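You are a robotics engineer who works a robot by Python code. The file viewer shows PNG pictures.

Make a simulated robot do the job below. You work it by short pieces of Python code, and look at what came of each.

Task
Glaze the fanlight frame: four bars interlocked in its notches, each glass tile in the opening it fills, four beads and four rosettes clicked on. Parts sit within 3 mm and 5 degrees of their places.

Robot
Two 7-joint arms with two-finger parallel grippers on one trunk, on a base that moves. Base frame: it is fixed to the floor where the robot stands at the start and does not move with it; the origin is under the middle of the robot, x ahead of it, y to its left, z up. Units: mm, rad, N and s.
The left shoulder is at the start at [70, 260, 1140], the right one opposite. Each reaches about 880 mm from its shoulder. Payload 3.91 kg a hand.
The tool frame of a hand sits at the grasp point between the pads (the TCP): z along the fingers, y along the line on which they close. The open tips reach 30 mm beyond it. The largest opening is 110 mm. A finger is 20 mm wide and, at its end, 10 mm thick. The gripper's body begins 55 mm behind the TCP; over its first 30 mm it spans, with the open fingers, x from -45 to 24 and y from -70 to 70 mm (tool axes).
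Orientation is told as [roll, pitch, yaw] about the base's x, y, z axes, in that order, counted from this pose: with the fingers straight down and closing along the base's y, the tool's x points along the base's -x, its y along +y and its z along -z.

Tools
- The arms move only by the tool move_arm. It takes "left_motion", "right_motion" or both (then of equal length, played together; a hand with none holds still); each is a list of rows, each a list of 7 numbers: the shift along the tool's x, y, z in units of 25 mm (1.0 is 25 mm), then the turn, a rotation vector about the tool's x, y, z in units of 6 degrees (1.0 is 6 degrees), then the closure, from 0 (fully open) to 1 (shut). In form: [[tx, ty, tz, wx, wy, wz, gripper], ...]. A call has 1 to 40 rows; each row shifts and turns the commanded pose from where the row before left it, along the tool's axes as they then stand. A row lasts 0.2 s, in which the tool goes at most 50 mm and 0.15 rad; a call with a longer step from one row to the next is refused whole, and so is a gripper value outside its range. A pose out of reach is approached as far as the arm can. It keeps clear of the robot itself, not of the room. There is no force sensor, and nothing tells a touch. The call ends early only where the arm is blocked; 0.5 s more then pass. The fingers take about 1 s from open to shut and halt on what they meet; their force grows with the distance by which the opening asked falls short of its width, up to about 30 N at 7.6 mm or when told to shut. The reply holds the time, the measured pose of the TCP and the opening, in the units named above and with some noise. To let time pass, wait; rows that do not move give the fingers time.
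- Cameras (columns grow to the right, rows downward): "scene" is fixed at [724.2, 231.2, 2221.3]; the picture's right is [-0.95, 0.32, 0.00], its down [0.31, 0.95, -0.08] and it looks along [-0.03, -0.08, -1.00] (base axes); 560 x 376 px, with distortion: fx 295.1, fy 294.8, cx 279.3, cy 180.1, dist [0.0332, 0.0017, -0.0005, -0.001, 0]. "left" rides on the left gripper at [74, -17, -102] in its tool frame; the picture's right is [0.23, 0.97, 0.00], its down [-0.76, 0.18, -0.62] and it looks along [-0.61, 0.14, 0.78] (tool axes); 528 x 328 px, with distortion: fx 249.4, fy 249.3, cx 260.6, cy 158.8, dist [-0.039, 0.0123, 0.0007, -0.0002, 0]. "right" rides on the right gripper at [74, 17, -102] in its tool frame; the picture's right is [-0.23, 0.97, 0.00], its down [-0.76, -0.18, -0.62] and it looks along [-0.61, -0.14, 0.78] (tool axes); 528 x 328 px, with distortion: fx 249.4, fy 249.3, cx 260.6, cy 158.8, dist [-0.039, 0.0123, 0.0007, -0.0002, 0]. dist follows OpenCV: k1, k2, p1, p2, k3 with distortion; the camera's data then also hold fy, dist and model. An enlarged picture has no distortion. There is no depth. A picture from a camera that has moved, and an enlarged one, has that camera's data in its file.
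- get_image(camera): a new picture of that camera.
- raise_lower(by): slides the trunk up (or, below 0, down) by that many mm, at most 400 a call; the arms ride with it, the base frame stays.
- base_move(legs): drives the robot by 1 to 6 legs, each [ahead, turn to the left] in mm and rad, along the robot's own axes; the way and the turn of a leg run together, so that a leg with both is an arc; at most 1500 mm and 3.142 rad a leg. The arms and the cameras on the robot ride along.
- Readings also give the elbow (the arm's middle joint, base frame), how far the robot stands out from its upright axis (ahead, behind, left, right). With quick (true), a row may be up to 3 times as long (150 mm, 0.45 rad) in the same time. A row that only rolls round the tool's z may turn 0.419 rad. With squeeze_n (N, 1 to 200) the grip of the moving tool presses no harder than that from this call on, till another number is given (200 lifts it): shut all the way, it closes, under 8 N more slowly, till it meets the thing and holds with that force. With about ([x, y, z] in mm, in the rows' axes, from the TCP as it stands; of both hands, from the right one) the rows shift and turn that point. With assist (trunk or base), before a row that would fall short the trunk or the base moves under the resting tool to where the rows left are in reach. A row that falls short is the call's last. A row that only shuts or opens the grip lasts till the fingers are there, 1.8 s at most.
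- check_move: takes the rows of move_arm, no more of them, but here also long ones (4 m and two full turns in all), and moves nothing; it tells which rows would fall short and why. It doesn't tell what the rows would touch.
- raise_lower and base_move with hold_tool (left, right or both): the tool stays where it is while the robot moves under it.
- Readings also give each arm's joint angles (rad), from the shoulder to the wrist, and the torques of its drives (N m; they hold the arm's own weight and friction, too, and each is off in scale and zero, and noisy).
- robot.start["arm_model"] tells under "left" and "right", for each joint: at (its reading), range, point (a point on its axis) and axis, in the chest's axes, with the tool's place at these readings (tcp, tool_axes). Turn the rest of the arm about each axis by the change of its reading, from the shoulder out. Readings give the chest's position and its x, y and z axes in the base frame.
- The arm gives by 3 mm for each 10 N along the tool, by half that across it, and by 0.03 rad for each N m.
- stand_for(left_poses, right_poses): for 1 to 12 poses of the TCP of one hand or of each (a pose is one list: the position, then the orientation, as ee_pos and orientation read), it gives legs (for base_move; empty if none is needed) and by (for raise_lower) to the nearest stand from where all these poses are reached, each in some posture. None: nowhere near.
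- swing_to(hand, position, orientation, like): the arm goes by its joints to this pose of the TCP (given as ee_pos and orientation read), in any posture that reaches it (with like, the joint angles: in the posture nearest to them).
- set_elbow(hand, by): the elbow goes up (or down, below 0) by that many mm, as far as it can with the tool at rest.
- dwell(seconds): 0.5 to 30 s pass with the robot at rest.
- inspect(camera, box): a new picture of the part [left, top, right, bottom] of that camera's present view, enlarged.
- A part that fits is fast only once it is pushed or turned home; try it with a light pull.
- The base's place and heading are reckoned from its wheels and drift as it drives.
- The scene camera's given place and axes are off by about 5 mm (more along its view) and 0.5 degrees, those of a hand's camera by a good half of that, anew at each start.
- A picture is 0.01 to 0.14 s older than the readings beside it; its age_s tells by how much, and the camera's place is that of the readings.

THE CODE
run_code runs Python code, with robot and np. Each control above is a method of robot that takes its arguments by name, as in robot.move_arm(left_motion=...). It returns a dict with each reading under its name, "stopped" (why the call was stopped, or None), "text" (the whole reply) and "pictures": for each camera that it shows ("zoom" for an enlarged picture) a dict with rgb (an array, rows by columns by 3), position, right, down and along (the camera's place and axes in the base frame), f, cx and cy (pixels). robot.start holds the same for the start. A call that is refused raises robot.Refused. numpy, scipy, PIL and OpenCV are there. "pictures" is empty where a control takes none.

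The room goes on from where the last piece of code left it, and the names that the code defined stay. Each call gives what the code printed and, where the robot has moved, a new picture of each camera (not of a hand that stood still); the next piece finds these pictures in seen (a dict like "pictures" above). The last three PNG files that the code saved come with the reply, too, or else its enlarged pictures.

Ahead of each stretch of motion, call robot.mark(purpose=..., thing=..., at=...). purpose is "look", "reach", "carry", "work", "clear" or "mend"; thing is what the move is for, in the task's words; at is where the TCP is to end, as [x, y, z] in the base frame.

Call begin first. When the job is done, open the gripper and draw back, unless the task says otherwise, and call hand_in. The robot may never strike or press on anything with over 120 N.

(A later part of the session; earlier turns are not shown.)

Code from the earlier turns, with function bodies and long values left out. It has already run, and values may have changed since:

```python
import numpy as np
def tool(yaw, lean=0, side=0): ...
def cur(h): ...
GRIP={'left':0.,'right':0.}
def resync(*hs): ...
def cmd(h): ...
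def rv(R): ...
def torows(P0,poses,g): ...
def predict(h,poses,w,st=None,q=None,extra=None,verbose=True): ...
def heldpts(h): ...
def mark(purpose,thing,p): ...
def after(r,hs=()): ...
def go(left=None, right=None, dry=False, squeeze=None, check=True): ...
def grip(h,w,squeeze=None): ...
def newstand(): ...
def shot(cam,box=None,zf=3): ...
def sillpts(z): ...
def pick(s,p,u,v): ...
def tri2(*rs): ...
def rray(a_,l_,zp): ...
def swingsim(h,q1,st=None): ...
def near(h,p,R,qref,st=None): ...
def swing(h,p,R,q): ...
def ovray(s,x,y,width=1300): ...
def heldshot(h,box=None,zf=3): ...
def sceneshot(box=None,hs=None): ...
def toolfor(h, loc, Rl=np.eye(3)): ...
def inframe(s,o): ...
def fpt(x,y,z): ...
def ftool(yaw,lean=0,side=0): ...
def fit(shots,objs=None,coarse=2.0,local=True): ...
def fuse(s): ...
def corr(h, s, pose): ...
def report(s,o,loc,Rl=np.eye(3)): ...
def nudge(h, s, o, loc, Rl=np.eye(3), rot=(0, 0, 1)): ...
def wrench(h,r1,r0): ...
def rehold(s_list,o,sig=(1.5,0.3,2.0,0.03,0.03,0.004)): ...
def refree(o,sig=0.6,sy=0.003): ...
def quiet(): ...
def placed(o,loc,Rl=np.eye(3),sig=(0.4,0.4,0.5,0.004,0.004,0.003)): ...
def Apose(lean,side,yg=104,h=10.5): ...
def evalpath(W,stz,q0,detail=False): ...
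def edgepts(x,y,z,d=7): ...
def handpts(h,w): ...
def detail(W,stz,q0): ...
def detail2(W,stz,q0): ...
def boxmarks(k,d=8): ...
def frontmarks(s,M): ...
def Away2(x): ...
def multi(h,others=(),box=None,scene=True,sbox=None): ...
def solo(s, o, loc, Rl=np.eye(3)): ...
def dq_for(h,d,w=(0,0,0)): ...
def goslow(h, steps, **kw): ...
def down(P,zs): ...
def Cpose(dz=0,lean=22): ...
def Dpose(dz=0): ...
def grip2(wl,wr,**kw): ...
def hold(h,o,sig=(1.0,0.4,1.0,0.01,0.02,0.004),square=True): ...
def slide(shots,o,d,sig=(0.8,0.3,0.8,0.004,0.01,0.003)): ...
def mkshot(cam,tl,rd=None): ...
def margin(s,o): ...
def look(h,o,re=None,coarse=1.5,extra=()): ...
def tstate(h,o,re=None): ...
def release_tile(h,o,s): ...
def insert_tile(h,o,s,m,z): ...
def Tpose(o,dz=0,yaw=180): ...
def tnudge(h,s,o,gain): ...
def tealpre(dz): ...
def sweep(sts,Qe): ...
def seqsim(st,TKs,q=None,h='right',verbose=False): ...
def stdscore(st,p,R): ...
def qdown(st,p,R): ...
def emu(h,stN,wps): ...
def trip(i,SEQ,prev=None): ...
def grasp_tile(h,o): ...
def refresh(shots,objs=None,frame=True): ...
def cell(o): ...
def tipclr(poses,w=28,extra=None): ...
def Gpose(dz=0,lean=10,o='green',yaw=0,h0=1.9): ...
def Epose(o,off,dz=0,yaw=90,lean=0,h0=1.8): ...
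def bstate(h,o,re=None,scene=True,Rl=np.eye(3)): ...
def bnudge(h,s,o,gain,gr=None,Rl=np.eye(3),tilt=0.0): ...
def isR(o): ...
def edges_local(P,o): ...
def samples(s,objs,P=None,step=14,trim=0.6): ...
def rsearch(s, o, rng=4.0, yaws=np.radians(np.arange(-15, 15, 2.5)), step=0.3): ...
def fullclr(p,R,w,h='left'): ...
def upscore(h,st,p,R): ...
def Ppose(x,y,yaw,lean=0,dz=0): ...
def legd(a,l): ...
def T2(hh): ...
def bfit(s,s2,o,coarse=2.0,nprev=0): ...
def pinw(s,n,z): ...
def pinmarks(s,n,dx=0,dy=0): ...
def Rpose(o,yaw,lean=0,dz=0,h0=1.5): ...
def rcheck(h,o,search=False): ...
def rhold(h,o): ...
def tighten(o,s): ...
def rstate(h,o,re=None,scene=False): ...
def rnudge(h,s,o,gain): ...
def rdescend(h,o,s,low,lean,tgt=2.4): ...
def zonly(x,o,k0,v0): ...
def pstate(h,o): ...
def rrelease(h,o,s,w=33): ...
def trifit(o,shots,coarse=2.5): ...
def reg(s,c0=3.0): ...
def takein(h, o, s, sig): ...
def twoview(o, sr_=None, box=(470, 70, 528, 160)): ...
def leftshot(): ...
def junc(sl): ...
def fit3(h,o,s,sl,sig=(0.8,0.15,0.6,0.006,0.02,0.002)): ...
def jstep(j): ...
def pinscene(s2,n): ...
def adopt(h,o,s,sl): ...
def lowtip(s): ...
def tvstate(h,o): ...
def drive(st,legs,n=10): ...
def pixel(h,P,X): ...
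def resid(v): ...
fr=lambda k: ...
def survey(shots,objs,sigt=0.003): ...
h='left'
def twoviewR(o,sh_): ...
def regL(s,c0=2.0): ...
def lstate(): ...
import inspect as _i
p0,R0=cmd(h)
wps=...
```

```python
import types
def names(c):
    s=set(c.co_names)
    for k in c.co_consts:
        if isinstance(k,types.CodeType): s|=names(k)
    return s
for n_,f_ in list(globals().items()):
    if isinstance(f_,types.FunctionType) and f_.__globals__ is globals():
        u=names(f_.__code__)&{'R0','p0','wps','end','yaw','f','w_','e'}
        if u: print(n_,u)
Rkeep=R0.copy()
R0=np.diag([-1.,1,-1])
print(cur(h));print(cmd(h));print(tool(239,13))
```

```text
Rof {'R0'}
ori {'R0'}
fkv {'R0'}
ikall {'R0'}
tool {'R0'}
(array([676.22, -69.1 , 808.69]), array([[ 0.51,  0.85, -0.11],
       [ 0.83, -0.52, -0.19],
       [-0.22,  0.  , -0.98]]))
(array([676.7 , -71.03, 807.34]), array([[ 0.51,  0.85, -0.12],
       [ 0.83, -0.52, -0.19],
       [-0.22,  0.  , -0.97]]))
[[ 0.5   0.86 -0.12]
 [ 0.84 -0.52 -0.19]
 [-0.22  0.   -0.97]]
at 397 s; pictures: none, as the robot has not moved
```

```python
pc_,Rc_=cmd(h)
for end_,yaw_ in [((700,40,985),239),((720,60,950),239),((720,20,960),239),((740,60,960),215)]:
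    print(end_,yaw_)
    wps_=[(pc_+[0,0,50],Rc_,20),(np.array(end_,float),tool(yaw_,13))]
    go(left=dict(wps=wps_,w=70),dry=True)
```

```text
(700, 40, 985) 239
 left 8 rows; arm 48 trunk@0; hand 108 LV@0; ikerr 0.0; jm 0.31; q [ 1.69  0.34 -1.76  2.02 -1.16  0.03  1.58]
 check: every row is in reach
(720, 60, 950) 239
 left 8 rows; arm 48 trunk@0; hand 108 LV@0; ikerr 0.0; jm 0.35; q [ 1.63  0.4  -1.82  1.99 -1.11 -0.01  1.47]
 check: every row is in reach
(720, 20, 960) 239
 left 7 rows; arm 48 trunk@0; hand 108 LV@0; ikerr 0.0; jm 0.34; q [ 1.65  0.3  -1.8   1.88 -1.13  0.03  1.47]
 check: every row is in reach
(740, 60, 960) 215
 left 8 rows; arm 48 trunk@0; hand 108 LV@0; ikerr 0.0; jm 0.37; q [ 1.7   0.37 -1.88  1.87 -1.09  0.17  0.97]
 check: every row is in reach
at 400 s; pictures: scene
```

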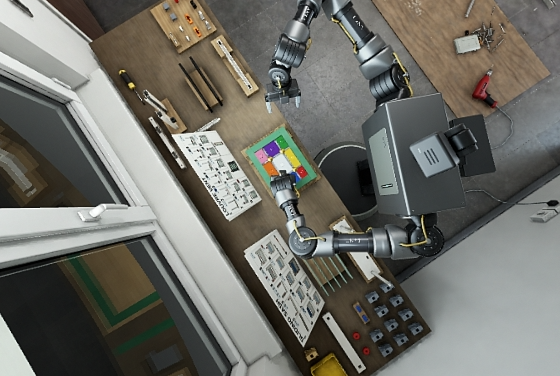

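```python
pe_=np.array([710.,0,985])
mark('clear','rosette',pe_)
grip(h,34)
print(cur(h)[0])
pc_,Rc_=cmd(h)
wps_=[(pc_+[0,0,50],Rc_,20),(pe_,tool(239,13))]
go(left=dict(wps=wps_,w=100,wfrom=0.2),squeeze=200)
```

```text
t=400.3 left at [677.5 -71.6 808. ] err [ 0.8 -0.6  0.6] [ 1.7 -1.4 -0.1] w 34.3 q [ 1.36 -0.02 -1.95  1.43 -0.96 -0.1   1.31] clr 46 trunk
[677.49 -71.63 807.99]
 left 7 rows; arm 48 trunk@0; hand 97 LV@0; ikerr 0.0; jm 0.30; q [ 1.68  0.25 -1.76  1.87 -1.16  0.07  1.52]
 t=402.2 left at [711.5   1.2 985.7] err [1.5 1.2 0.7] [ 1.8 -1.3 -0.9] w 99.5 q [ 1.69  0.25 -1.76  1.87 -1.16  0.08  1.52] clr 84 trunk
at 402 s; pictures: scene, left
```

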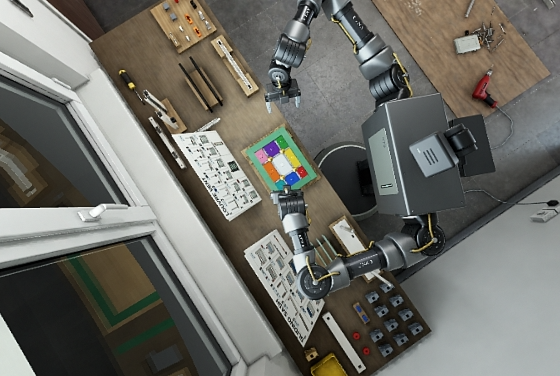

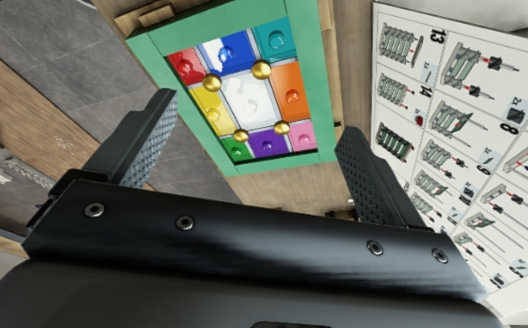

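```python
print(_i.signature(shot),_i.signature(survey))
sR=shot('right',(130,0,345,140),6)
sL=shot('left',(120,0,345,185),6)
sS=sceneshot()
res_=survey([sR,sL,sS],['R1','R2','R3','R4','E1','E2','E3','E4'])
print(res_)
from PIL import Image
a_=robot.inspect(camera='left',box=[110,0,400,180])['pictures']['zoom']['rgb']
b_=robot.inspect(camera='right',box=[120,0,350,143])['pictures']['zoom']['rgb']
c_=robot.inspect(camera='scene',box=[215,115,345,202])['pictures']['zoom']['rgb']
for n_,im_ in zip(('fl','fr','fs'),(a_,b_,c_)):
    Image.fromarray(im_).resize((im_.shape[1]*2,im_.shape[0]*2),Image.LANCZOS).save(n_+'.png')
```

```text
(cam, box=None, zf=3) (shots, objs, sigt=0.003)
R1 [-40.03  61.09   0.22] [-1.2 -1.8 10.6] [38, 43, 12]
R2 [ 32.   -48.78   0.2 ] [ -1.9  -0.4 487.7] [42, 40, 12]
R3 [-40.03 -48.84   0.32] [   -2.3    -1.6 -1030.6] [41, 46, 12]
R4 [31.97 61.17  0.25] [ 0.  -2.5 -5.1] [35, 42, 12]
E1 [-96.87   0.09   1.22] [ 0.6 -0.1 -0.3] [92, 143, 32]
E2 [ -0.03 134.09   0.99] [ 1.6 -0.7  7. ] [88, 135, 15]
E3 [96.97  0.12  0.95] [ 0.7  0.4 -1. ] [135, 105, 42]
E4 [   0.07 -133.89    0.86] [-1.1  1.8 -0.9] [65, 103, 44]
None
at 402 s; pictures: fl.png, fr.png, fs.png
```

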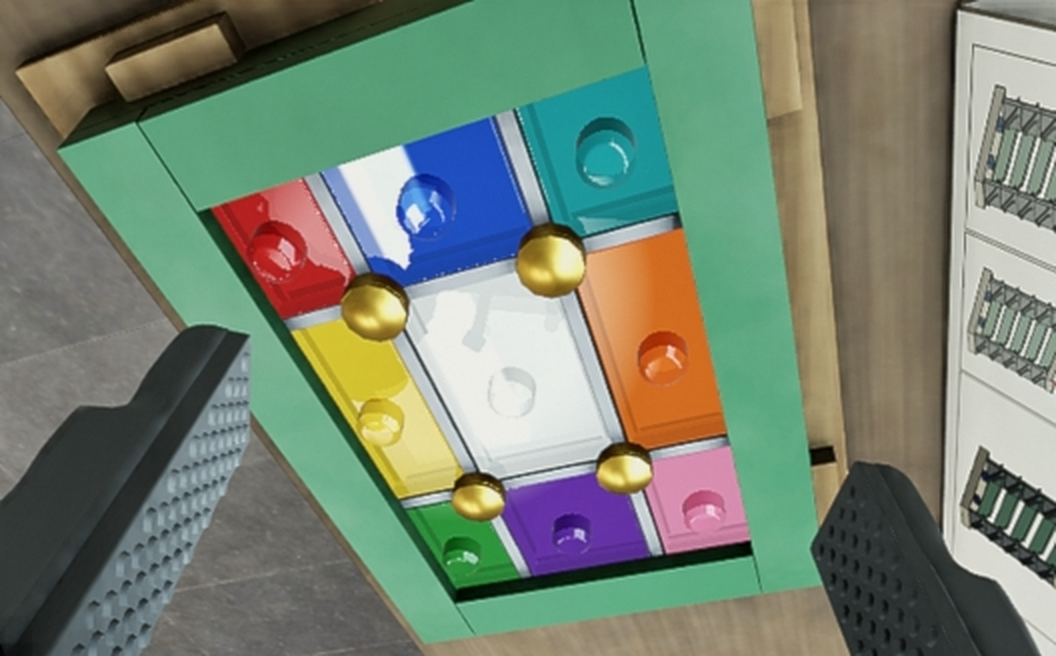

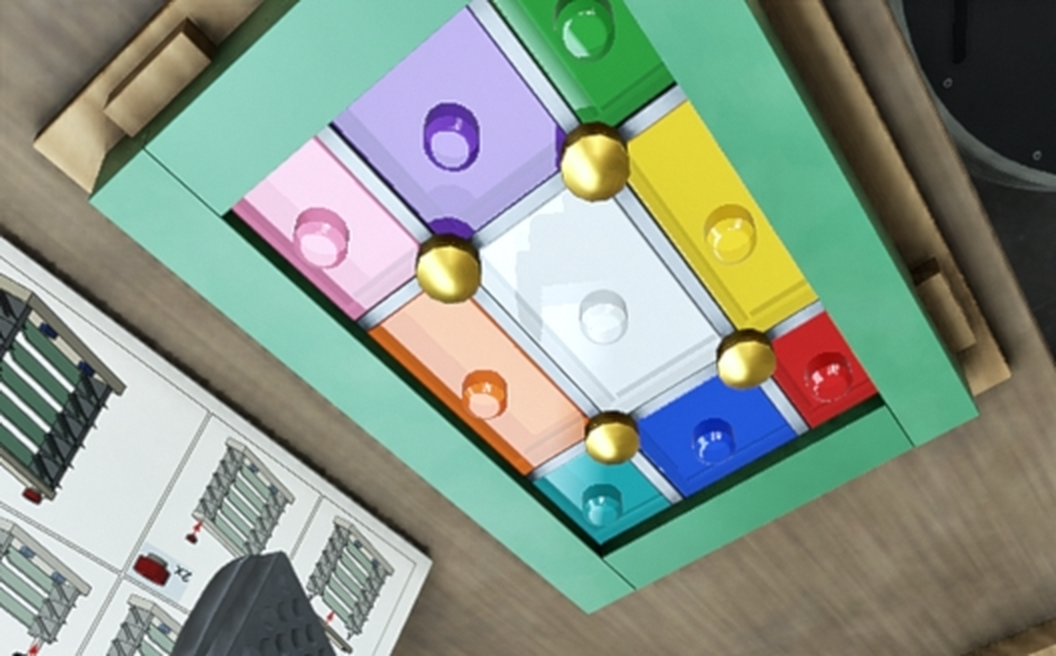

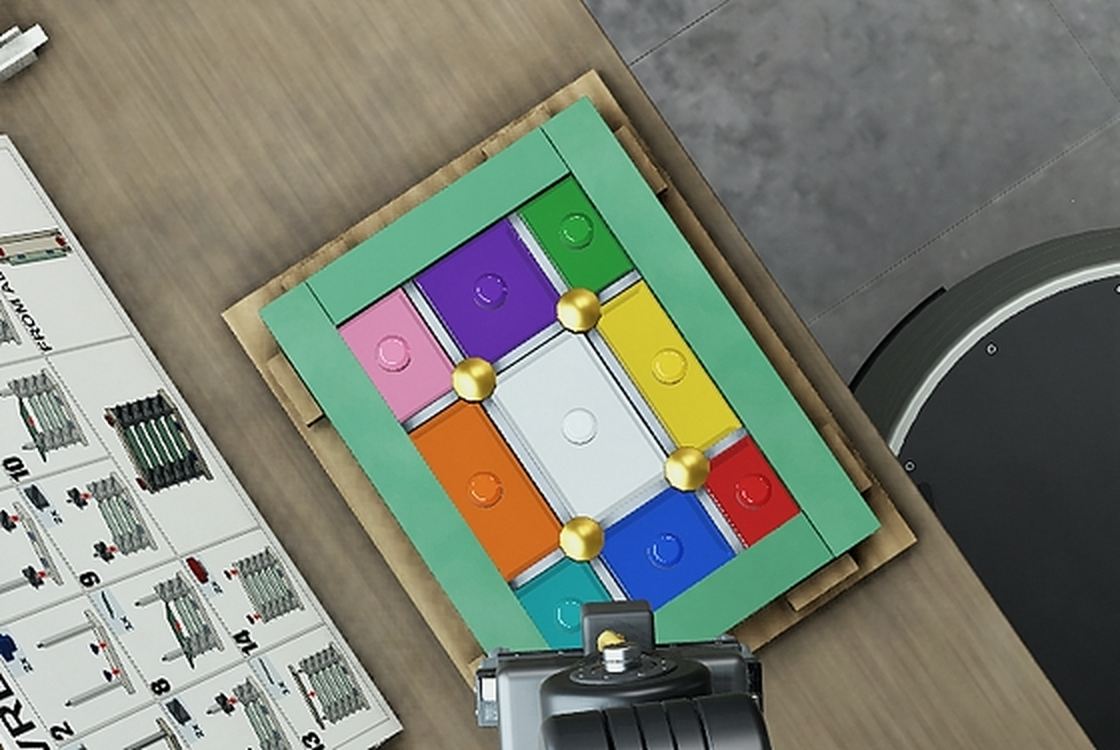

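```python
s0_=robot.start['pictures']['scene']['rgb']
s1_=robot.get_image(camera='scene')['pictures']['scene']['rgb']
d_=np.clip(np.abs(s0_.astype(int)-s1_.astype(int))*3,0,255).astype(np.uint8)
for n_,im_ in zip(('c0','c1','cd'),(s0_,s1_,d_)):
    Image.fromarray(np.asarray(im_,np.uint8)).resize((1400,940),Image.LANCZOS).save(n_+'.png')
```

```text
at 402 s; pictures: c0.png, c1.png, cd.png
```

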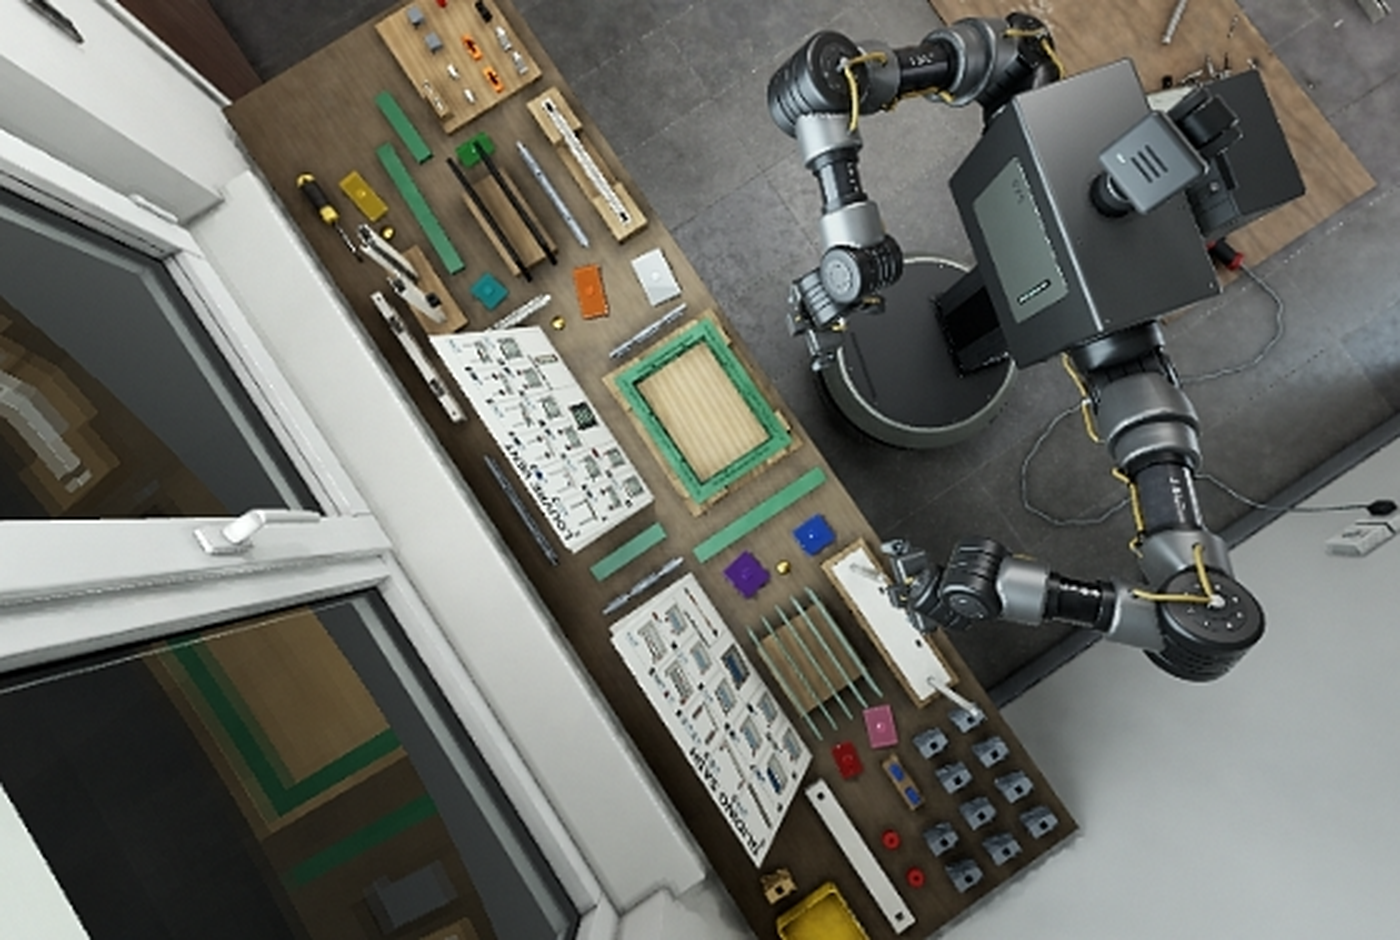

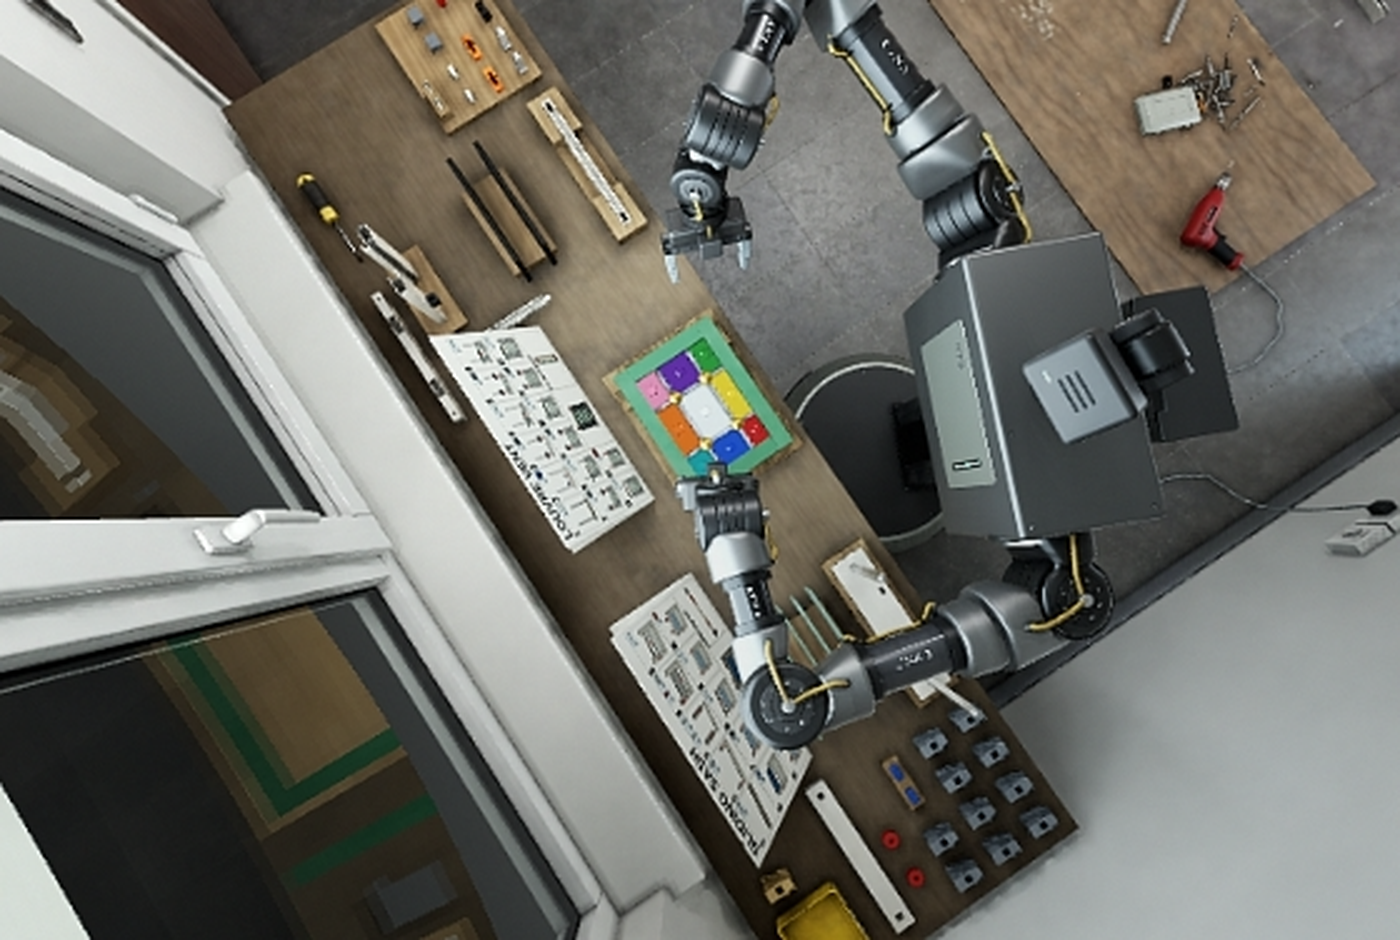

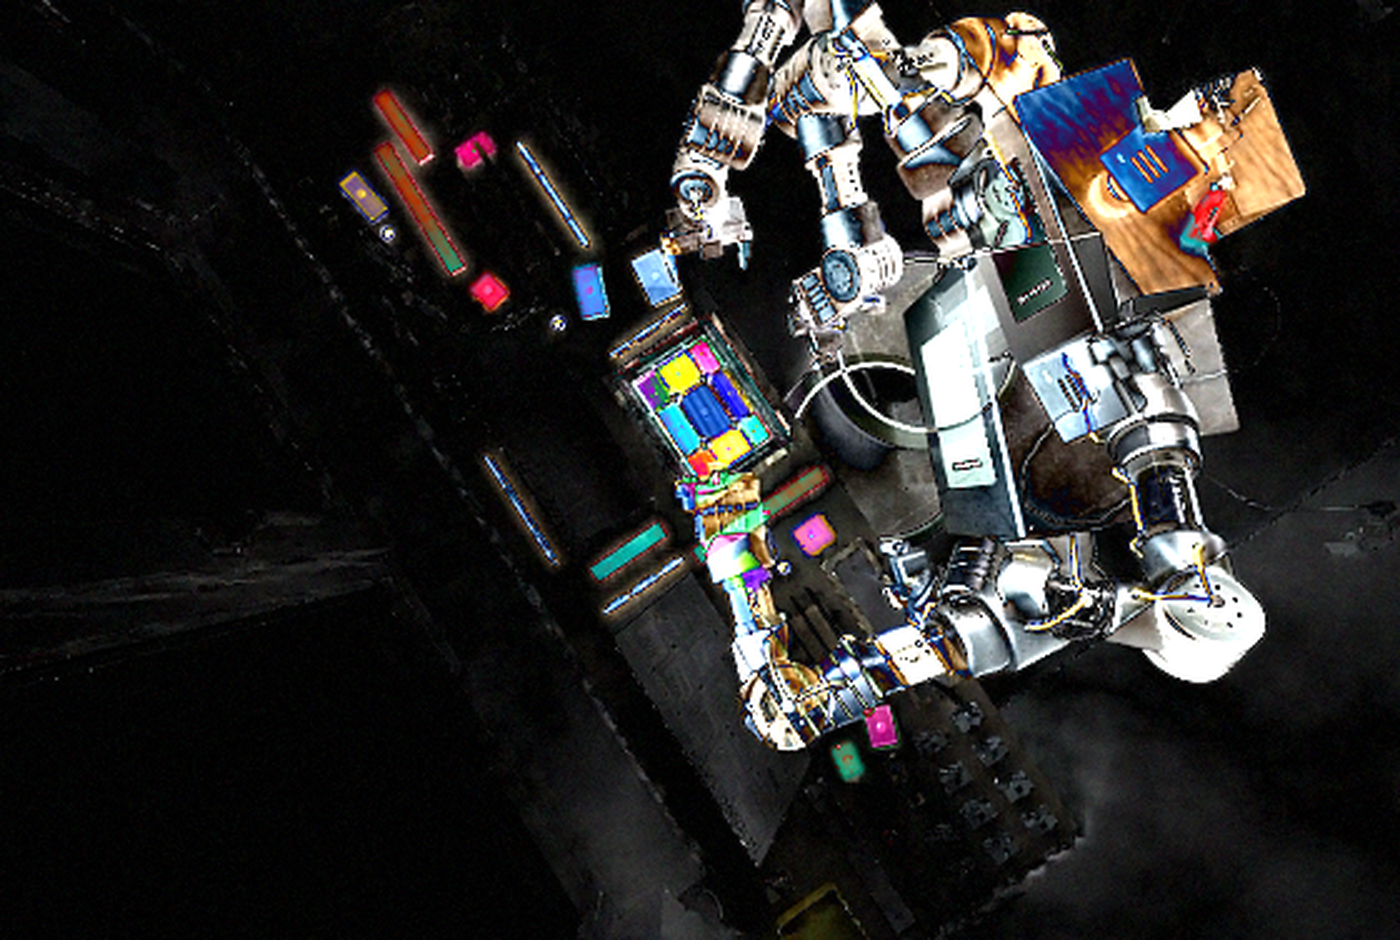

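Request:
hand_in()

```text
Handed in.
```

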